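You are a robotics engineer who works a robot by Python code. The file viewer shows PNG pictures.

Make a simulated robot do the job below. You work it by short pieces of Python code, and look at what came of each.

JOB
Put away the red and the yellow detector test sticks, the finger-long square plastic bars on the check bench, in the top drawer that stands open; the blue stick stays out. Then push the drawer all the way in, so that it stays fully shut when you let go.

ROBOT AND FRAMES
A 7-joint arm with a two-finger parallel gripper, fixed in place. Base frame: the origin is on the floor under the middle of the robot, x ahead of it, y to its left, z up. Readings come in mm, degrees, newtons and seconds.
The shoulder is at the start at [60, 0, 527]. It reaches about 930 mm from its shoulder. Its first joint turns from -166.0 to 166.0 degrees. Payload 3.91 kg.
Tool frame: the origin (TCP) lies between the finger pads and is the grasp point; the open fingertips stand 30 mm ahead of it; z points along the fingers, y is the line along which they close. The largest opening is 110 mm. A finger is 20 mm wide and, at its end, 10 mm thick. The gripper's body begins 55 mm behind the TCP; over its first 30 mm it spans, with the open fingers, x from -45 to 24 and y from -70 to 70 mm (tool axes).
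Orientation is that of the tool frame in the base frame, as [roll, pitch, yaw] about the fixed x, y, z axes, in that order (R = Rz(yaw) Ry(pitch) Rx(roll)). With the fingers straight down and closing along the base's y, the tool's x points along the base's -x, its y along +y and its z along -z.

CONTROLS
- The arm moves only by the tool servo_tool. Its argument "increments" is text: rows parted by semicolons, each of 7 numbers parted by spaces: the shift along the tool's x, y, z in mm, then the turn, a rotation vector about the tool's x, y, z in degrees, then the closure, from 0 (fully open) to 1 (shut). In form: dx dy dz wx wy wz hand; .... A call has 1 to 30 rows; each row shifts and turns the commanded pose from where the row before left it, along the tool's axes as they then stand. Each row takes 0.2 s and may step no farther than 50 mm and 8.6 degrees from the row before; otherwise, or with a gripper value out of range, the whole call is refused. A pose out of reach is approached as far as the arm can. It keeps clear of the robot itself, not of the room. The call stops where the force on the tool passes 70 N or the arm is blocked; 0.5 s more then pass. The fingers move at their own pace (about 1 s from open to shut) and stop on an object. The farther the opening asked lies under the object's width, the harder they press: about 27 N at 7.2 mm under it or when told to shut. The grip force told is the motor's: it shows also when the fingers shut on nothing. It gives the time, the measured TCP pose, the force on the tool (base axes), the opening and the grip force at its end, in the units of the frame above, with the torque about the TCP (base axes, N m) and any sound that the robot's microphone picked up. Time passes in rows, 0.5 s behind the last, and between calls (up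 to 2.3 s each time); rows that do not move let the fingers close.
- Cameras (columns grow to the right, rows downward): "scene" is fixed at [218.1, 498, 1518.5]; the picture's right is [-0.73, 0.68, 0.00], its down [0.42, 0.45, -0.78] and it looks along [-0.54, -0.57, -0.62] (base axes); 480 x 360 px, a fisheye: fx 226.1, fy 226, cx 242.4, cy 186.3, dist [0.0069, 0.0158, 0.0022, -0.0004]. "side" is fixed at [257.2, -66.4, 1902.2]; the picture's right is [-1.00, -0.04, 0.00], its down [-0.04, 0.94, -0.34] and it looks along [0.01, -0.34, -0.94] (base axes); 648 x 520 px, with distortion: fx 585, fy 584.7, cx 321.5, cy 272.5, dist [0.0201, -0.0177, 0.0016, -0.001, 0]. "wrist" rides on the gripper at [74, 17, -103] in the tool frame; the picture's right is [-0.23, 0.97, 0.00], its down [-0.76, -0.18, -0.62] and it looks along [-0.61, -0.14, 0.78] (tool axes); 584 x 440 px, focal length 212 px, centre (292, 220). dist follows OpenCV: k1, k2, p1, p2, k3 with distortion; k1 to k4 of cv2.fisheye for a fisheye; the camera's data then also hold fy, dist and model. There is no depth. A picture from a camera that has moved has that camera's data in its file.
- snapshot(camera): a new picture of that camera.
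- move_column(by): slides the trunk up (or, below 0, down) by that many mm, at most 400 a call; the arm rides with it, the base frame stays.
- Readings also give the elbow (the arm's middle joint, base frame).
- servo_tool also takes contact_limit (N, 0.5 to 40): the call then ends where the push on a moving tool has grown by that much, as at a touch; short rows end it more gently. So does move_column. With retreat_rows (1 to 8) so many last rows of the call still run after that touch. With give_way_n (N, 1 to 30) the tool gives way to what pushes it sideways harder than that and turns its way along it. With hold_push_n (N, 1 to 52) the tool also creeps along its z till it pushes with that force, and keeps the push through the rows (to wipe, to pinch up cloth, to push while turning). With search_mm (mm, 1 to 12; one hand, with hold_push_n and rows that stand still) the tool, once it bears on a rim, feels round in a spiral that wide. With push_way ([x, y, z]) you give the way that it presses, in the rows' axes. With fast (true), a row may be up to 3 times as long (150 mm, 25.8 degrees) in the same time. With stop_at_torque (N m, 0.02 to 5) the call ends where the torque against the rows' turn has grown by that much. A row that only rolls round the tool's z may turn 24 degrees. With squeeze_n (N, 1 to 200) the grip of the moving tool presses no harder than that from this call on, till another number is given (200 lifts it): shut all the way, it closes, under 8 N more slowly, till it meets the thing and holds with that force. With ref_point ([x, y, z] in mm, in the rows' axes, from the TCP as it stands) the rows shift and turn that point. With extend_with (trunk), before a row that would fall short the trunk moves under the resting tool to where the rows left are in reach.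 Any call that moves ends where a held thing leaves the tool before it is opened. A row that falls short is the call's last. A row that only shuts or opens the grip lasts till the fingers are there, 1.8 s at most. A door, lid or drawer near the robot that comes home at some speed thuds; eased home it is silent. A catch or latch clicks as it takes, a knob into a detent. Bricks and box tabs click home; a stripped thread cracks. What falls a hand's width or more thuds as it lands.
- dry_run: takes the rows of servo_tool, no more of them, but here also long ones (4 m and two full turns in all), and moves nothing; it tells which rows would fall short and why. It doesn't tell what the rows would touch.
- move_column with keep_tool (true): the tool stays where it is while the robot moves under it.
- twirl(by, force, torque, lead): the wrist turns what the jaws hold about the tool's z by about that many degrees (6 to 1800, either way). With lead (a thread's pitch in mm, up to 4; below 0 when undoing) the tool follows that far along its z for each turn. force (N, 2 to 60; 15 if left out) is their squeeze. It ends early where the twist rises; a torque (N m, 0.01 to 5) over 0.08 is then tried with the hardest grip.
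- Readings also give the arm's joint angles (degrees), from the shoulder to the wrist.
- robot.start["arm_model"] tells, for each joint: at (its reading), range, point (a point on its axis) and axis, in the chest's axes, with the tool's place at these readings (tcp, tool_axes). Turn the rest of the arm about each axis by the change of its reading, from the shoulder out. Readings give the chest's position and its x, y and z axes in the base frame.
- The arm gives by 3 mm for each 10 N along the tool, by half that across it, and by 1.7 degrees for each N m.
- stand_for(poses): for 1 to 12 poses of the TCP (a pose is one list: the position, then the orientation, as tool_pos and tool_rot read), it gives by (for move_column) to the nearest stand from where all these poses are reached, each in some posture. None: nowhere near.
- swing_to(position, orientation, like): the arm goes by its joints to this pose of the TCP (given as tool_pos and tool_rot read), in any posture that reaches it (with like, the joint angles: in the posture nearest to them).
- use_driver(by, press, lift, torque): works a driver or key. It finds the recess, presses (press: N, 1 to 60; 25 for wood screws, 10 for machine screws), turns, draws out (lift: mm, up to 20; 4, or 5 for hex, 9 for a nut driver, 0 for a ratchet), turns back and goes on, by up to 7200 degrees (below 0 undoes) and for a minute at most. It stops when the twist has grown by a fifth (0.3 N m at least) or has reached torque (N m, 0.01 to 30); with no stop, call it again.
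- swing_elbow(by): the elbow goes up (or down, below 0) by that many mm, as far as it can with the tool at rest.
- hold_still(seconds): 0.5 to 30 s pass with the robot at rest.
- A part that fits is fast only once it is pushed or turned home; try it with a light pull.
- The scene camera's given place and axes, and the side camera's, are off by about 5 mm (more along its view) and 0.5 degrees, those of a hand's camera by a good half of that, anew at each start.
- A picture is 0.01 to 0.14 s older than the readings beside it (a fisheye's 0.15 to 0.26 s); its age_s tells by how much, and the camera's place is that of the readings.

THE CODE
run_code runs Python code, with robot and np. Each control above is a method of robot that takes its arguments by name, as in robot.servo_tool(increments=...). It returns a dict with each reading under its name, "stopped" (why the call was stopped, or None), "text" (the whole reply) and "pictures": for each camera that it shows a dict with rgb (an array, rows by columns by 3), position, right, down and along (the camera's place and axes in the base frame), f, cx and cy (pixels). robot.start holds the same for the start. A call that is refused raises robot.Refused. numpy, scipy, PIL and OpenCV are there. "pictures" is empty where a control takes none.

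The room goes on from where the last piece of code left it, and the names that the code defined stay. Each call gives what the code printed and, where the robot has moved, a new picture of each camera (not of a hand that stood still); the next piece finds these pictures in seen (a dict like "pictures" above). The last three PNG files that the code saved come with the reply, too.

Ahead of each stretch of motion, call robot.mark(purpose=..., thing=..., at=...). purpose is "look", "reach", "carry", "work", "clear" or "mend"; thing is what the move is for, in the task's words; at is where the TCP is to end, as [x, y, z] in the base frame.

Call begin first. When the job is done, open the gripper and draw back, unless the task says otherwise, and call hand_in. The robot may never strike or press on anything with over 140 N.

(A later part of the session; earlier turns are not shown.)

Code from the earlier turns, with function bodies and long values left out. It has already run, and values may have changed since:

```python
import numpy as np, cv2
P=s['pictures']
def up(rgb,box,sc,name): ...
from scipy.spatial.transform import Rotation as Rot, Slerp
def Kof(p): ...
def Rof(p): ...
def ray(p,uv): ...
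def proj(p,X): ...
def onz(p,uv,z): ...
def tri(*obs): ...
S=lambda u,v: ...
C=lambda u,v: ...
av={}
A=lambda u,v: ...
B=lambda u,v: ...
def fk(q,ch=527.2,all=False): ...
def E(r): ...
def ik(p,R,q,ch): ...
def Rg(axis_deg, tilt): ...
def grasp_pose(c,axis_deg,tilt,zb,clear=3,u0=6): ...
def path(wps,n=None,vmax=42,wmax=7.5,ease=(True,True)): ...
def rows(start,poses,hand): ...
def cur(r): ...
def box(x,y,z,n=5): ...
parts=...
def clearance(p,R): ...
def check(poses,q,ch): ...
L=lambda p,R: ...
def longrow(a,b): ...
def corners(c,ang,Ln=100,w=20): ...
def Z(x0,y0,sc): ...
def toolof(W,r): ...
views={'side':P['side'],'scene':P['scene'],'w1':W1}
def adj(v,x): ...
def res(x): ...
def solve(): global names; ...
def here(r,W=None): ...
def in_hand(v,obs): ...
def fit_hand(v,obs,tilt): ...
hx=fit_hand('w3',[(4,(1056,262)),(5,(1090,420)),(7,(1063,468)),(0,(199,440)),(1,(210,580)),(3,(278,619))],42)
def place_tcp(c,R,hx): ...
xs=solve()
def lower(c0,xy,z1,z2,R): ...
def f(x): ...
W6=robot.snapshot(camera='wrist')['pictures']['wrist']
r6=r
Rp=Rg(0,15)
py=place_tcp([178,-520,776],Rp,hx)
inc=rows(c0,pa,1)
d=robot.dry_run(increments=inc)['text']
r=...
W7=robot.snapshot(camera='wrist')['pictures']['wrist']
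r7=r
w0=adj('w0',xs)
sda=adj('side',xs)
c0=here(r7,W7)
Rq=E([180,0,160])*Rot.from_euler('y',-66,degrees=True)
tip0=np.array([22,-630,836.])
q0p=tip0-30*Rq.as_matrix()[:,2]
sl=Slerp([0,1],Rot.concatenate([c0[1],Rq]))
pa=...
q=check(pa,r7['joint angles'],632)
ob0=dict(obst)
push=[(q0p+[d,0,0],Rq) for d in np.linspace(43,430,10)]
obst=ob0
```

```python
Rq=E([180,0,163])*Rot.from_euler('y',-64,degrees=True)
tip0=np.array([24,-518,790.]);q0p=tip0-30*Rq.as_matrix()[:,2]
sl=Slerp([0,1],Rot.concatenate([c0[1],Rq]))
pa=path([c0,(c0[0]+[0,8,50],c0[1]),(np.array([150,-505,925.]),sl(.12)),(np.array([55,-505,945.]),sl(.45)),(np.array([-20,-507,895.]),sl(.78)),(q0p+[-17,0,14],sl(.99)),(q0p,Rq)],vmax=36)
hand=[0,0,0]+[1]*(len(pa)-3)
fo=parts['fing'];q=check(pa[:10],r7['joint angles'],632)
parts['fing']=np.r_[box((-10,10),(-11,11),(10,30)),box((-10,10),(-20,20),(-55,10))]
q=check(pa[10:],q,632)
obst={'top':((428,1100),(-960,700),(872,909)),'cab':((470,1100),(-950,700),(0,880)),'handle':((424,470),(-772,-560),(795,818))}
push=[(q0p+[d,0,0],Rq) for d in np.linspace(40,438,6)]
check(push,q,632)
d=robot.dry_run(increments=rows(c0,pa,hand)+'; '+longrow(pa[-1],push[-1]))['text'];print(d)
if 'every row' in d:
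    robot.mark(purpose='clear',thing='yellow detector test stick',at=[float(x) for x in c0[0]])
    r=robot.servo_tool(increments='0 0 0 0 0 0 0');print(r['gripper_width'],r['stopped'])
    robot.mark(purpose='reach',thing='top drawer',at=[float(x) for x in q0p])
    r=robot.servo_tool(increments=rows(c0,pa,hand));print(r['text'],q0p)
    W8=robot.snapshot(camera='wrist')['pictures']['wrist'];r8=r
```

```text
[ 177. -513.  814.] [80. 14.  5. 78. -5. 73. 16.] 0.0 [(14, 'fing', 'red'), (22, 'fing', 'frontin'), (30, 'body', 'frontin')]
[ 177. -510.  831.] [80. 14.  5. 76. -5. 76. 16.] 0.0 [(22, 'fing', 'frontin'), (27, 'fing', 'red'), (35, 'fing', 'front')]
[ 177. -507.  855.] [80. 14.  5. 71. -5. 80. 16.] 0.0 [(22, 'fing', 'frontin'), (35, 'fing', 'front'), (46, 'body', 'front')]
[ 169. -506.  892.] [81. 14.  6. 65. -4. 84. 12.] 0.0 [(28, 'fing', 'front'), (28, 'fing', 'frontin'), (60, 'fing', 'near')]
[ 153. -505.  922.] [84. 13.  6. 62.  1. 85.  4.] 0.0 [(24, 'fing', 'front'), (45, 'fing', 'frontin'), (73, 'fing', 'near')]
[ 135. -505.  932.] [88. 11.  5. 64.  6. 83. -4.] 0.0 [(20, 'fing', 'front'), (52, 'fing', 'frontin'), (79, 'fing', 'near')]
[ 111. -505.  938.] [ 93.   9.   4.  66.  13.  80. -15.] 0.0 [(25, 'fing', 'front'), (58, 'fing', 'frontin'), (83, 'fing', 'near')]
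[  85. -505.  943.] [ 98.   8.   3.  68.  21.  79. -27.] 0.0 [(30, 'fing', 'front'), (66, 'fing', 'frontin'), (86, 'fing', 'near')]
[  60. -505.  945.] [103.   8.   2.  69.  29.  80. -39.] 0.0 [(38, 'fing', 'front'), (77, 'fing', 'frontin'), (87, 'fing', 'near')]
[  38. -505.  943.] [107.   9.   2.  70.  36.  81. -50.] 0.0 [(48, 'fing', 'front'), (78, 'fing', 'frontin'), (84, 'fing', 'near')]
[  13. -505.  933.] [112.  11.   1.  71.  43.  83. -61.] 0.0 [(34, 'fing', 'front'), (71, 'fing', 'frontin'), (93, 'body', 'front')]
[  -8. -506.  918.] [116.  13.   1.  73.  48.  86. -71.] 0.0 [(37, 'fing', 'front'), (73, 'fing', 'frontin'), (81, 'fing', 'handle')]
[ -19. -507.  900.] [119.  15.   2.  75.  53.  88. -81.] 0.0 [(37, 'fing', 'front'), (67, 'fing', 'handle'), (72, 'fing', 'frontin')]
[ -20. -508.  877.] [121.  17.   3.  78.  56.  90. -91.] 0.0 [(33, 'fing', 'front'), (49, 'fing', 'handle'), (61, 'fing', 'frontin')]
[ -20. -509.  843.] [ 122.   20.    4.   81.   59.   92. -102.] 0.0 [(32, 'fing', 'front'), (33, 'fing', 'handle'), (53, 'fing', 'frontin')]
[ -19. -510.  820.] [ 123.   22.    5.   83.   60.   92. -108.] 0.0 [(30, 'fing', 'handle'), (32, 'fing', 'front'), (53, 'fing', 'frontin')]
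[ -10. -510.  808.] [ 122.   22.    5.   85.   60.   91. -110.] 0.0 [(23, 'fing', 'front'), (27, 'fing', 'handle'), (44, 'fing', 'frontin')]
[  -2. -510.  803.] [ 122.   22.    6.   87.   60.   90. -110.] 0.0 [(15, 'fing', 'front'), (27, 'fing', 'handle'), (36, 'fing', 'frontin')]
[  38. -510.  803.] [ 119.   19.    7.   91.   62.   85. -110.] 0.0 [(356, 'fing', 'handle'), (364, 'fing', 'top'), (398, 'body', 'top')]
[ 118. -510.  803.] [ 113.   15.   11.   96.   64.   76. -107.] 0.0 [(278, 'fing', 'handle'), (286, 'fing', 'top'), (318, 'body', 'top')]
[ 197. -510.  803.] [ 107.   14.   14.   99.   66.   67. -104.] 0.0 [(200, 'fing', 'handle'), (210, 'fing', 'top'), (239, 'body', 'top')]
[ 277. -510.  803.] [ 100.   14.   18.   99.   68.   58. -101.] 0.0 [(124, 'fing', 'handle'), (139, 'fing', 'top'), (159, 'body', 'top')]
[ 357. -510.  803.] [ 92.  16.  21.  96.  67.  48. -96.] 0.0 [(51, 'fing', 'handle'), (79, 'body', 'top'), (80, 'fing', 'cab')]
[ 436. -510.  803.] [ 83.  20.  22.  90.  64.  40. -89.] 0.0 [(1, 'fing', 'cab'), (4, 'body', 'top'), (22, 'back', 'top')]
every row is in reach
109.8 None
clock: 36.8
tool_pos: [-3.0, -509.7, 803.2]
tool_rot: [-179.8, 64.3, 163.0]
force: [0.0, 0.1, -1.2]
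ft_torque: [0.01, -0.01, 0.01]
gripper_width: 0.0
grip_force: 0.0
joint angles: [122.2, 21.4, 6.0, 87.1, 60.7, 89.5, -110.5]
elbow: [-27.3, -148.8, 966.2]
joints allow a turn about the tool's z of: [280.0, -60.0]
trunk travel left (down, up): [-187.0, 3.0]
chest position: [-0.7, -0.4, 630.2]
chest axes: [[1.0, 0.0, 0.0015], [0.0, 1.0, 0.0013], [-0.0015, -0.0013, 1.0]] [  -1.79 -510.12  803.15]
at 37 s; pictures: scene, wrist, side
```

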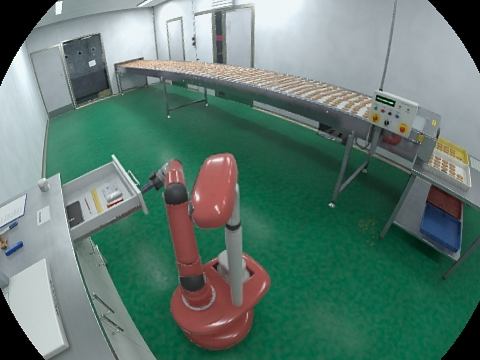

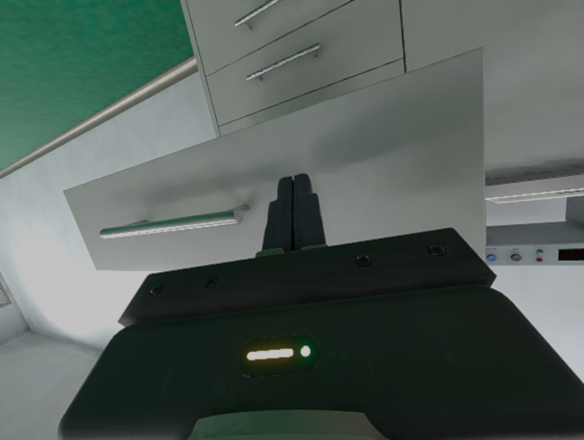

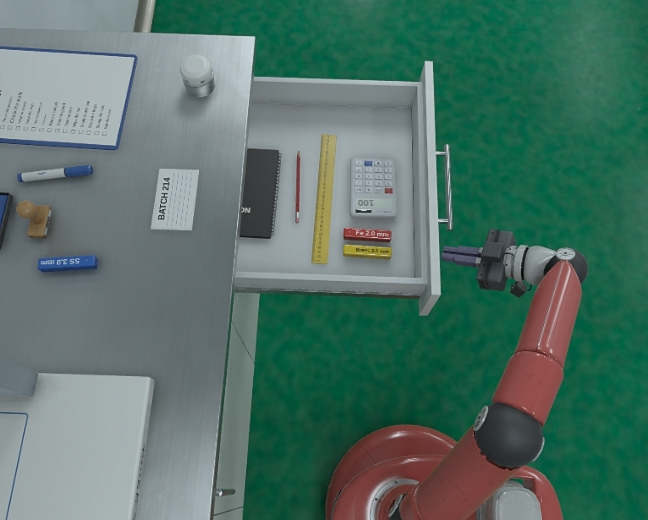

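```python
c0=here(r8,W8)
Rq2=E([180,0,163])*Rot.from_euler('y',-68,degrees=True)
robot.mark(purpose='work',thing='top drawer',at=[436.,-510.,791.])
sl=Slerp([0,1],Rot.concatenate([c0[1],Rq2]))
pa=[(np.array([c0[0][0]+4*(i+1),-510,c0[0][2]+(791-c0[0][2])*(i+1)/3]),sl((i+1)/3)) for i in range(3)]
pa+=[(pa[-1][0]+[5*(i+1),0,0],Rq2) for i in range(6)]
r=robot.servo_tool(increments=rows(c0,pa,1),contact_limit=25);print(r['text'])
if r['stopped'] is None and np.linalg.norm(r['force'])<20:
    c1=pa[-1]
    steps=np.array([5,9,13]+[16]*17+[13,10,7,5]);print(steps.sum())
    pb=[(c1[0]+[d,0,0],Rq2) for d in np.cumsum(steps)]
    r=robot.servo_tool(increments=rows(c1,pb,1));print(r['text'])
W9=robot.snapshot(camera='wrist')['pictures']['wrist'];r9=r
```

```text
clock: 39.1
tool_pos: [38.5, -511.3, 789.8]
tool_rot: [179.8, 67.8, 163.2]
force: [-3.8, 2.2, 1.4]
ft_torque: [0.04, -0.06, 0.12]
gripper_width: 0.2
grip_force: 0.8
joint angles: [119.7, 20.4, 7.6, 92.9, 64.8, 85.5, -113.2]
elbow: [-22.0, -148.3, 966.6]
joints allow a turn about the tool's z of: [280.0, -60.0]
trunk travel left (down, up): [-187.0, 3.0]
chest position: [-0.9, -0.1, 630.2]
chest axes: [[1.0, 0.0001, 0.0018], [-0.0001, 1.0, 0.0009], [-0.0018, -0.0009, 1.0]]
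334
clock: 44.4
tool_pos: [374.0, -512.7, 789.6]
tool_rot: [179.8, 67.6, 163.1]
force: [-3.7, 2.1, -0.9]
ft_torque: [0.02, 0.03, 0.05]
gripper_width: 0.0
grip_force: 0.3
joint angles: [91.4, 17.7, 21.8, 98.1, 74.6, 46.4, -103.1]
elbow: [73.7, -147.9, 977.5]
joints allow a turn about the tool's z of: [270.0, -70.0]
trunk travel left (down, up): [-187.0, 3.0]
chest position: [0.3, 0.1, 631.0]
chest axes: [[1.0, 0.0, 0.0002], [0.0, 1.0, 0.0012], [-0.0002, -0.0012, 1.0]]
at 44 s; pictures: scene, wrist, side
```

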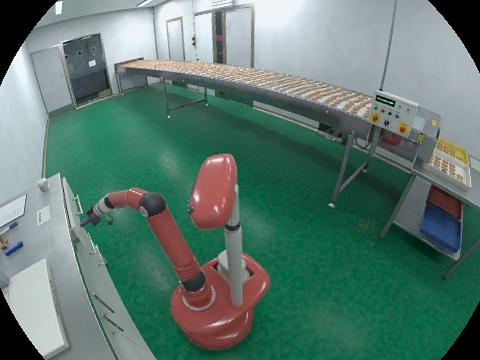

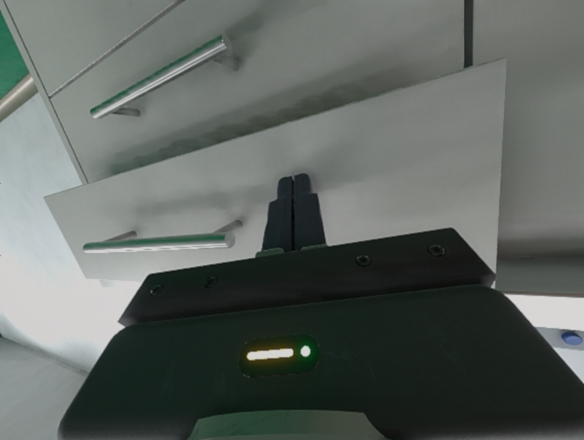

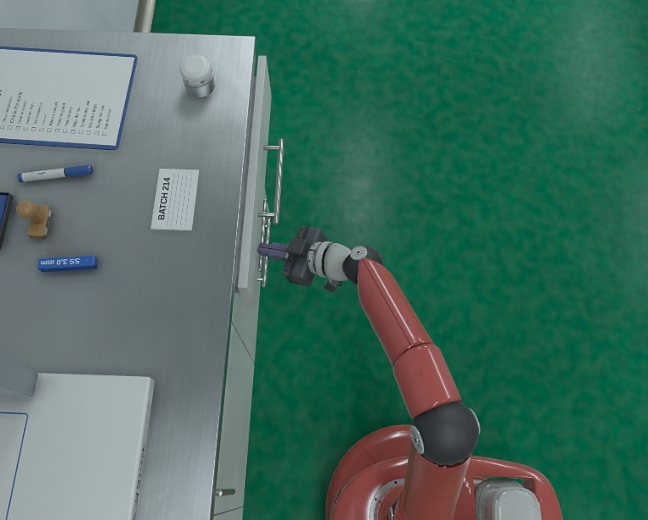

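```python
c1=(here(r9,W9)[0],Rq2)
steps=np.array([5]*9+[2.5]*12)
r=robot.servo_tool(increments=rows(c1,[(c1[0]+[d,0,0],Rq2) for d in np.cumsum(steps)],1),contact_limit=20);print(r['text'])
W10=robot.snapshot(camera='wrist')['pictures']['wrist'];r10=r;up(W10['rgb'],(0,0,584,320),2.5,'c.png')
up(robot.snapshot(camera='side')['pictures']['side']['rgb'],(200,120,340,320),5,'b.png')
```

```text
clock: 49.1
tool_pos: [435.2, -508.1, 789.2]
tool_rot: [-179.8, 67.8, 163.5]
force: [-6.0, 0.3, 0.4]
ft_torque: [-0.01, -0.02, 0.06]
gripper_width: 0.0
grip_force: 0.0
joint angles: [84.6, 20.8, 22.9, 94.3, 74.0, 39.3, -100.1]
elbow: [88.9, -164.3, 967.8]
joints allow a turn about the tool's z of: [270.0, -70.0]
trunk travel left (down, up): [-187.0, 3.0]
chest position: [0.4, -0.0, 631.1]
chest axes: [[1.0, 0.0007, 0.0003], [-0.0007, 1.0, 0.0013], [-0.0003, -0.0013, 1.0]]
heard: click
stopped in row 21: the force on the tool changed by as much as was asked; the commanded pose now lies on the row's line, as far along as the tool got
at 49 s; pictures: scene, wrist, side, c.png, b.png
```

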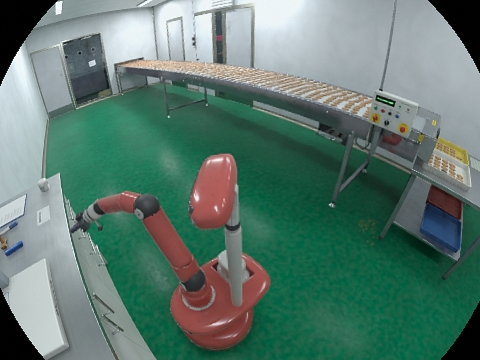

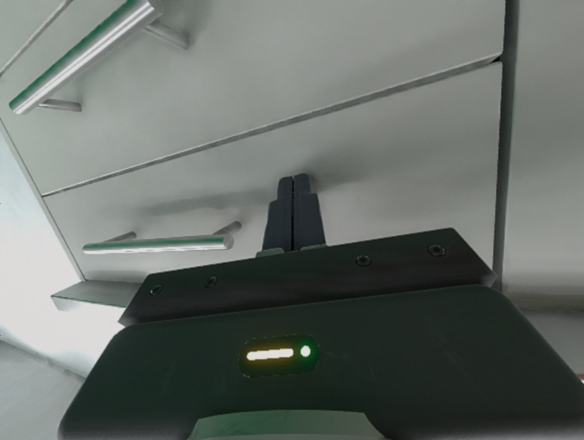

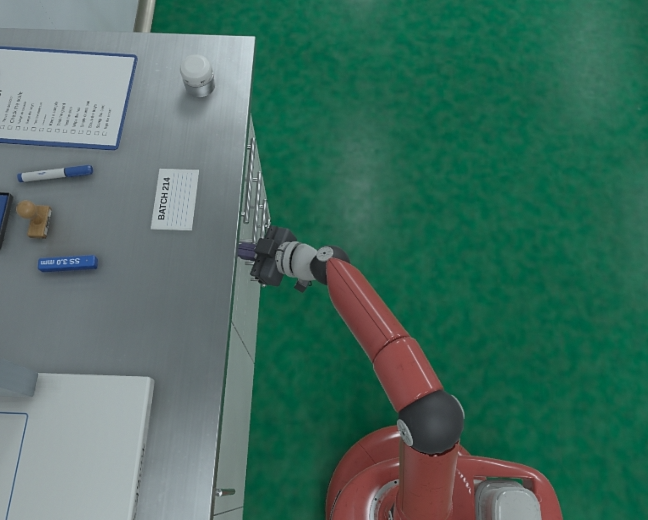

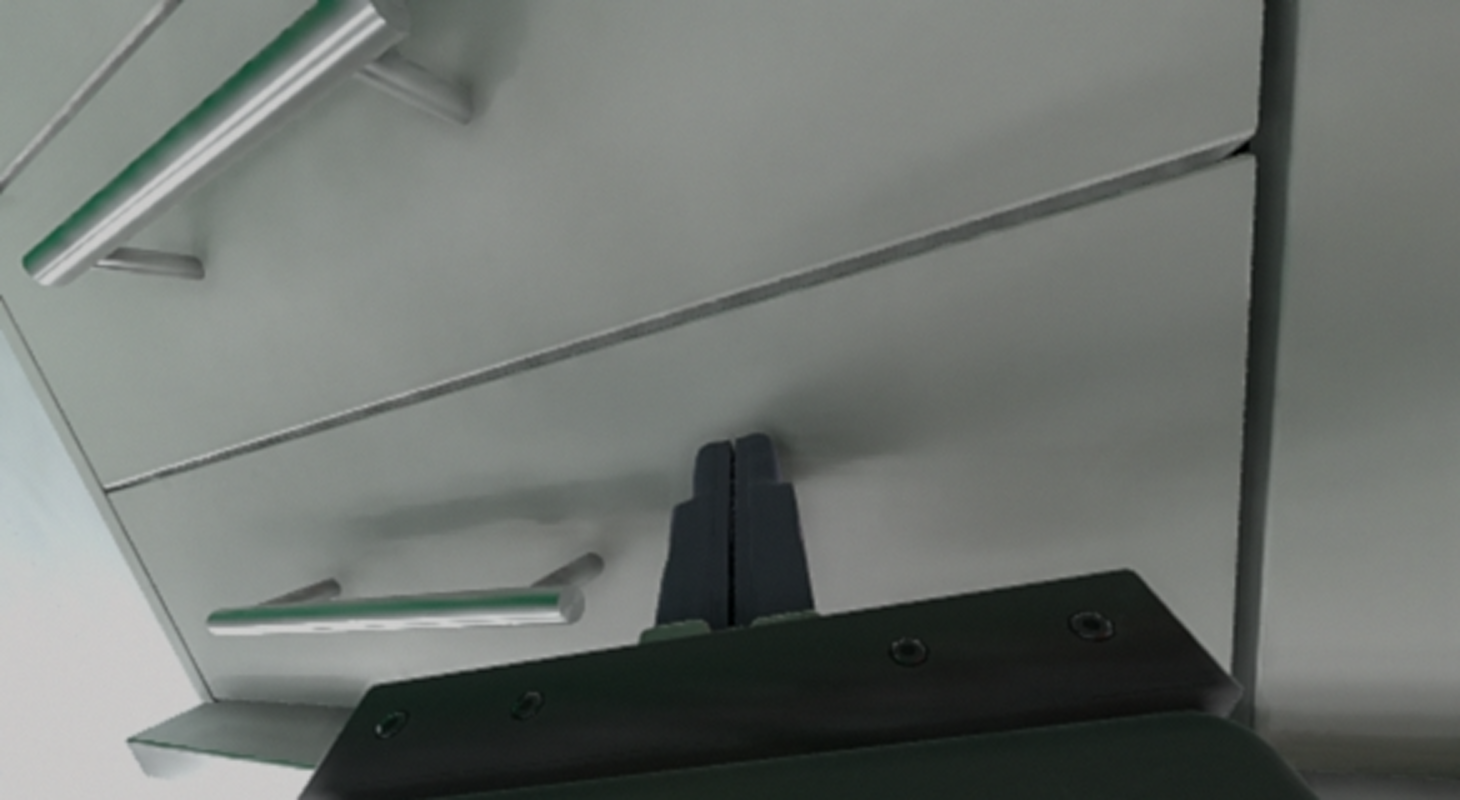

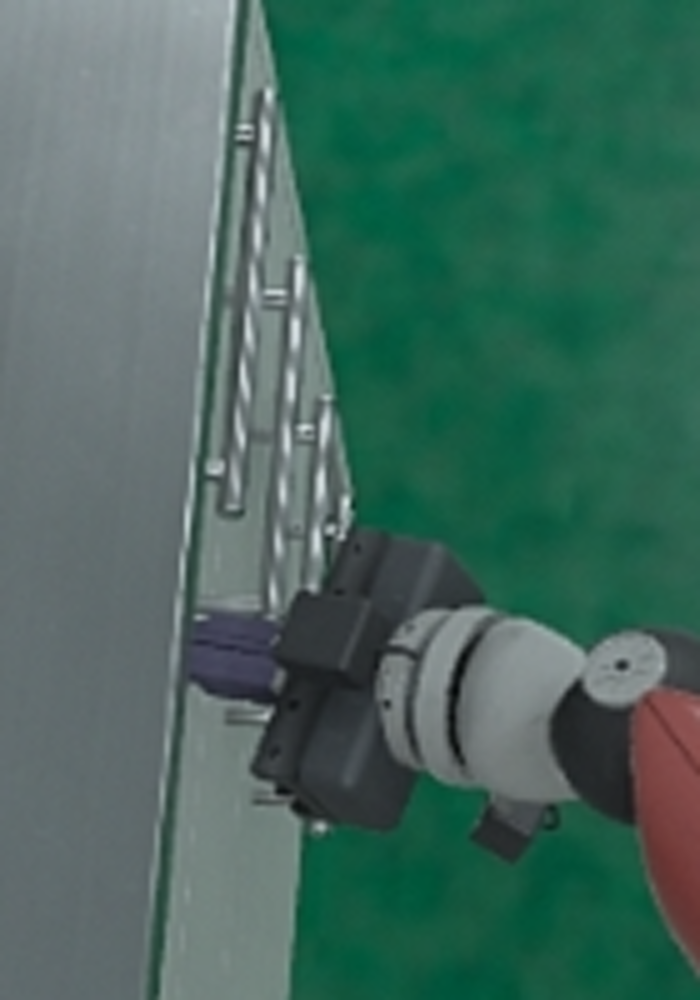

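```python
Sa=seen['side']['rgb']
c1=here(r10,W10)
end=c1[0]+[-130,30,25]
pa=path([c1,(end,c1[1])],n=7)
robot.mark(purpose='clear',thing='top drawer',at=[float(x) for x in end])
r=robot.servo_tool(increments=rows(c1,pa,[1,1,1,0,0,0,0]));print(r['text'])
W=robot.snapshot(camera='wrist')['pictures']['wrist'];up(W['rgb'],(0,0,584,320),2.5,'c.png')
Sb=robot.snapshot(camera='side')['pictures']['side']['rgb']
up(np.concatenate([Sa[120:240,220:290],Sb[120:240,220:290]],1),(0,0,140,120),8,'b.png')
g=lambda a:a[132:222,240:268].astype(np.float32).mean(2)
print(cv2.phaseCorrelate(g(Sa),g(Sb)))
```

```text
clock: 51.1
tool_pos: [309.3, -478.2, 814.1]
tool_rot: [179.9, 67.9, 163.2]
force: [-0.7, -0.2, 0.6]
ft_torque: [0.0, 0.03, 0.03]
gripper_width: 109.9
grip_force: 0.0
joint angles: [96.0, 9.5, 16.9, 104.4, 75.2, 56.2, -104.2]
elbow: [63.4, -96.3, 993.8]
joints allow a turn about the tool's z of: [270.0, -70.0]
trunk travel left (down, up): [-187.0, 3.0]
chest position: [0.4, 0.2, 631.1]
chest axes: [[1.0, 0.0, 0.0], [0.0, 1.0, 0.0011], [0.0, -0.0011, 1.0]]
((0.003433744688482676, 0.03905055964553128), 1.0073806649667245)
at 51 s; pictures: scene, wrist, side, c.png, b.png
```

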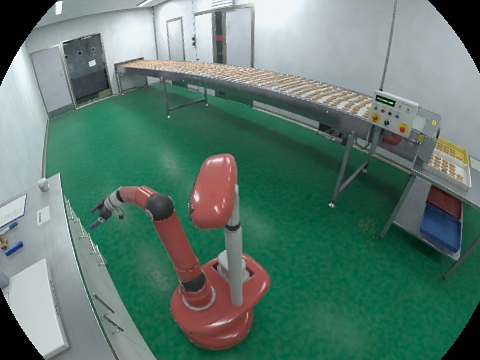

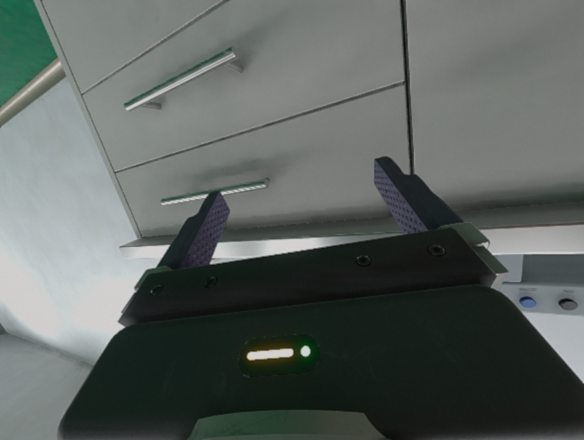

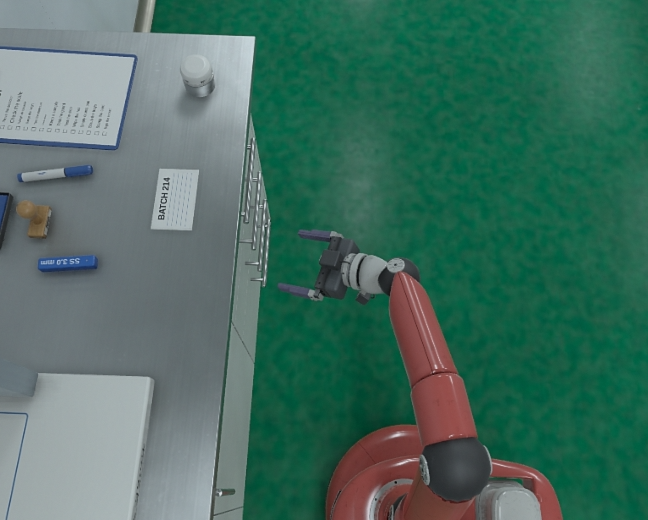

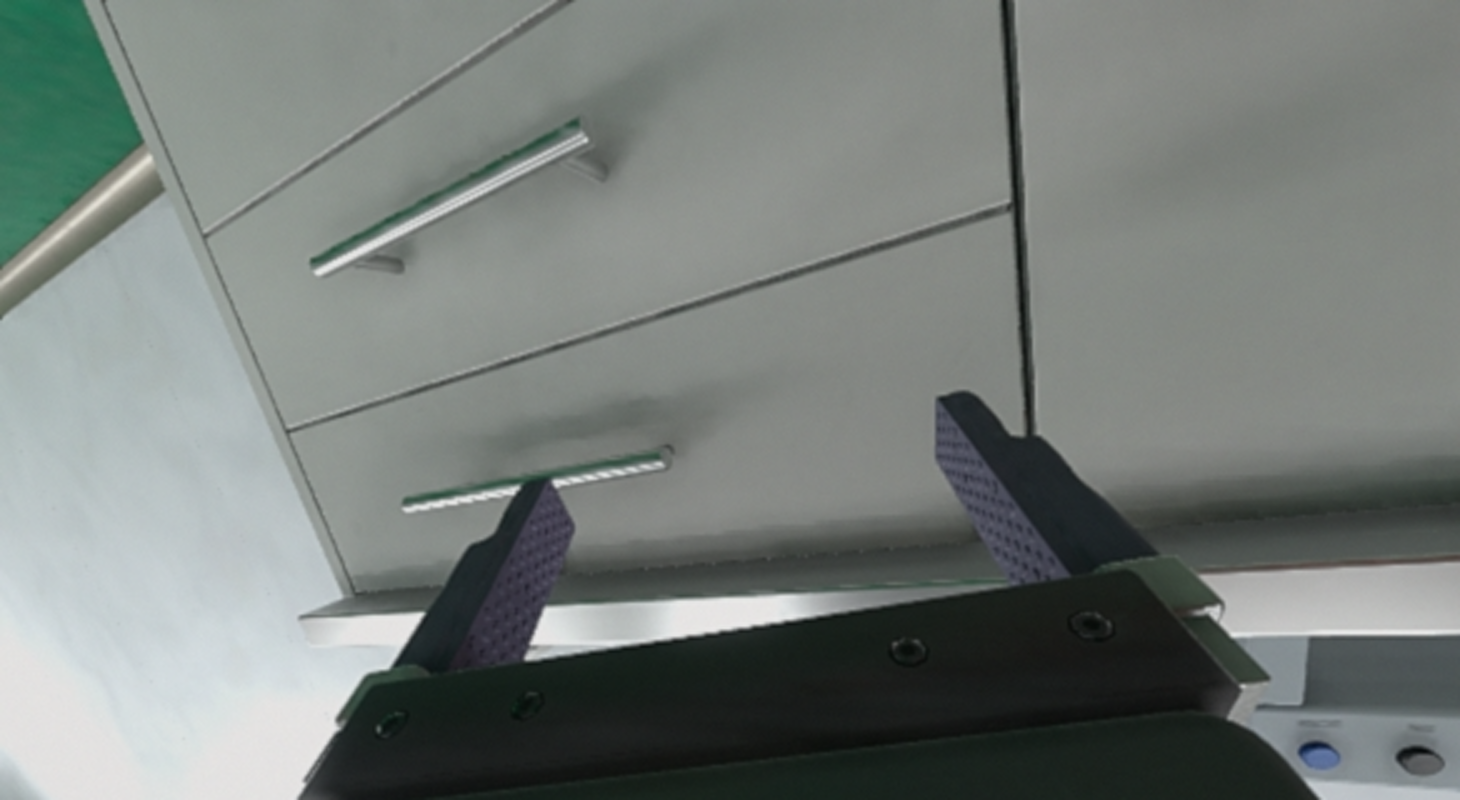

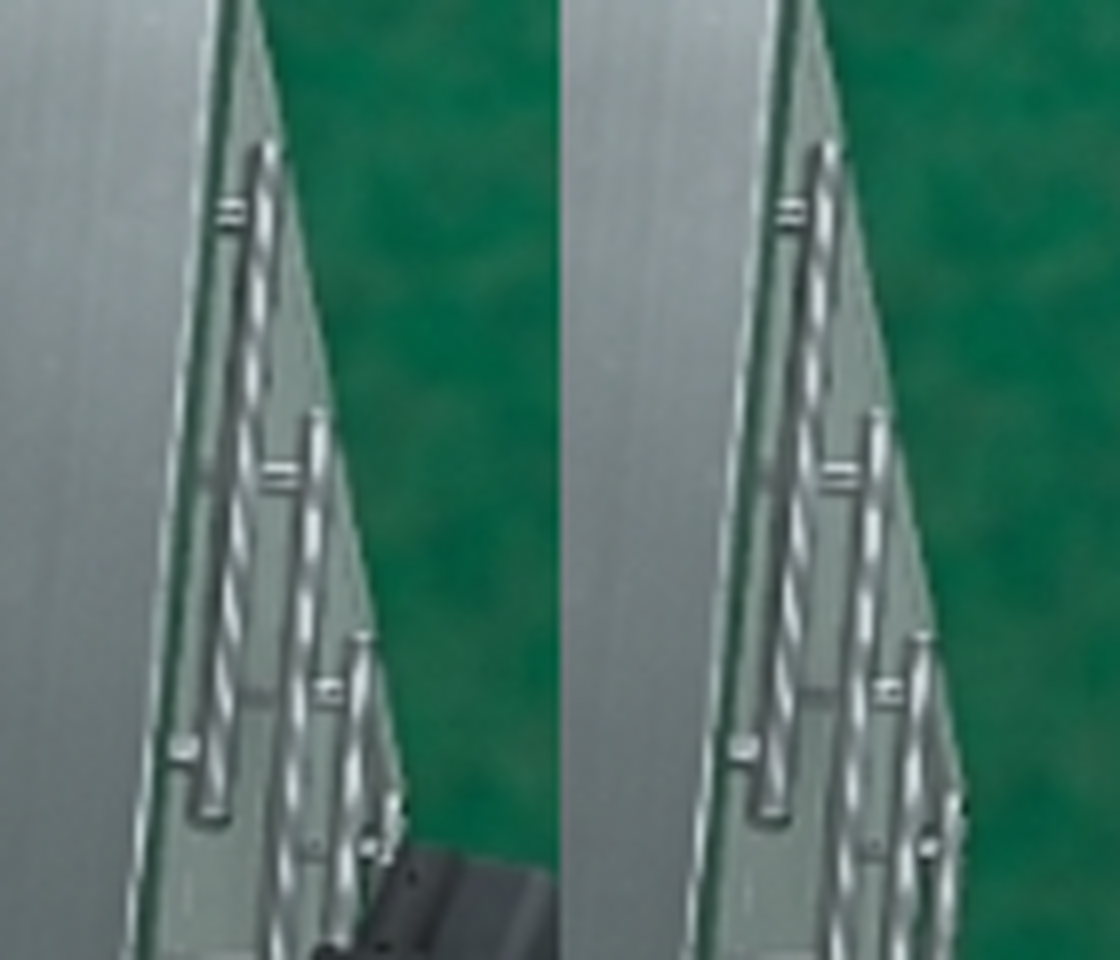

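Request:
hand_in()

```text
Handed in.
```

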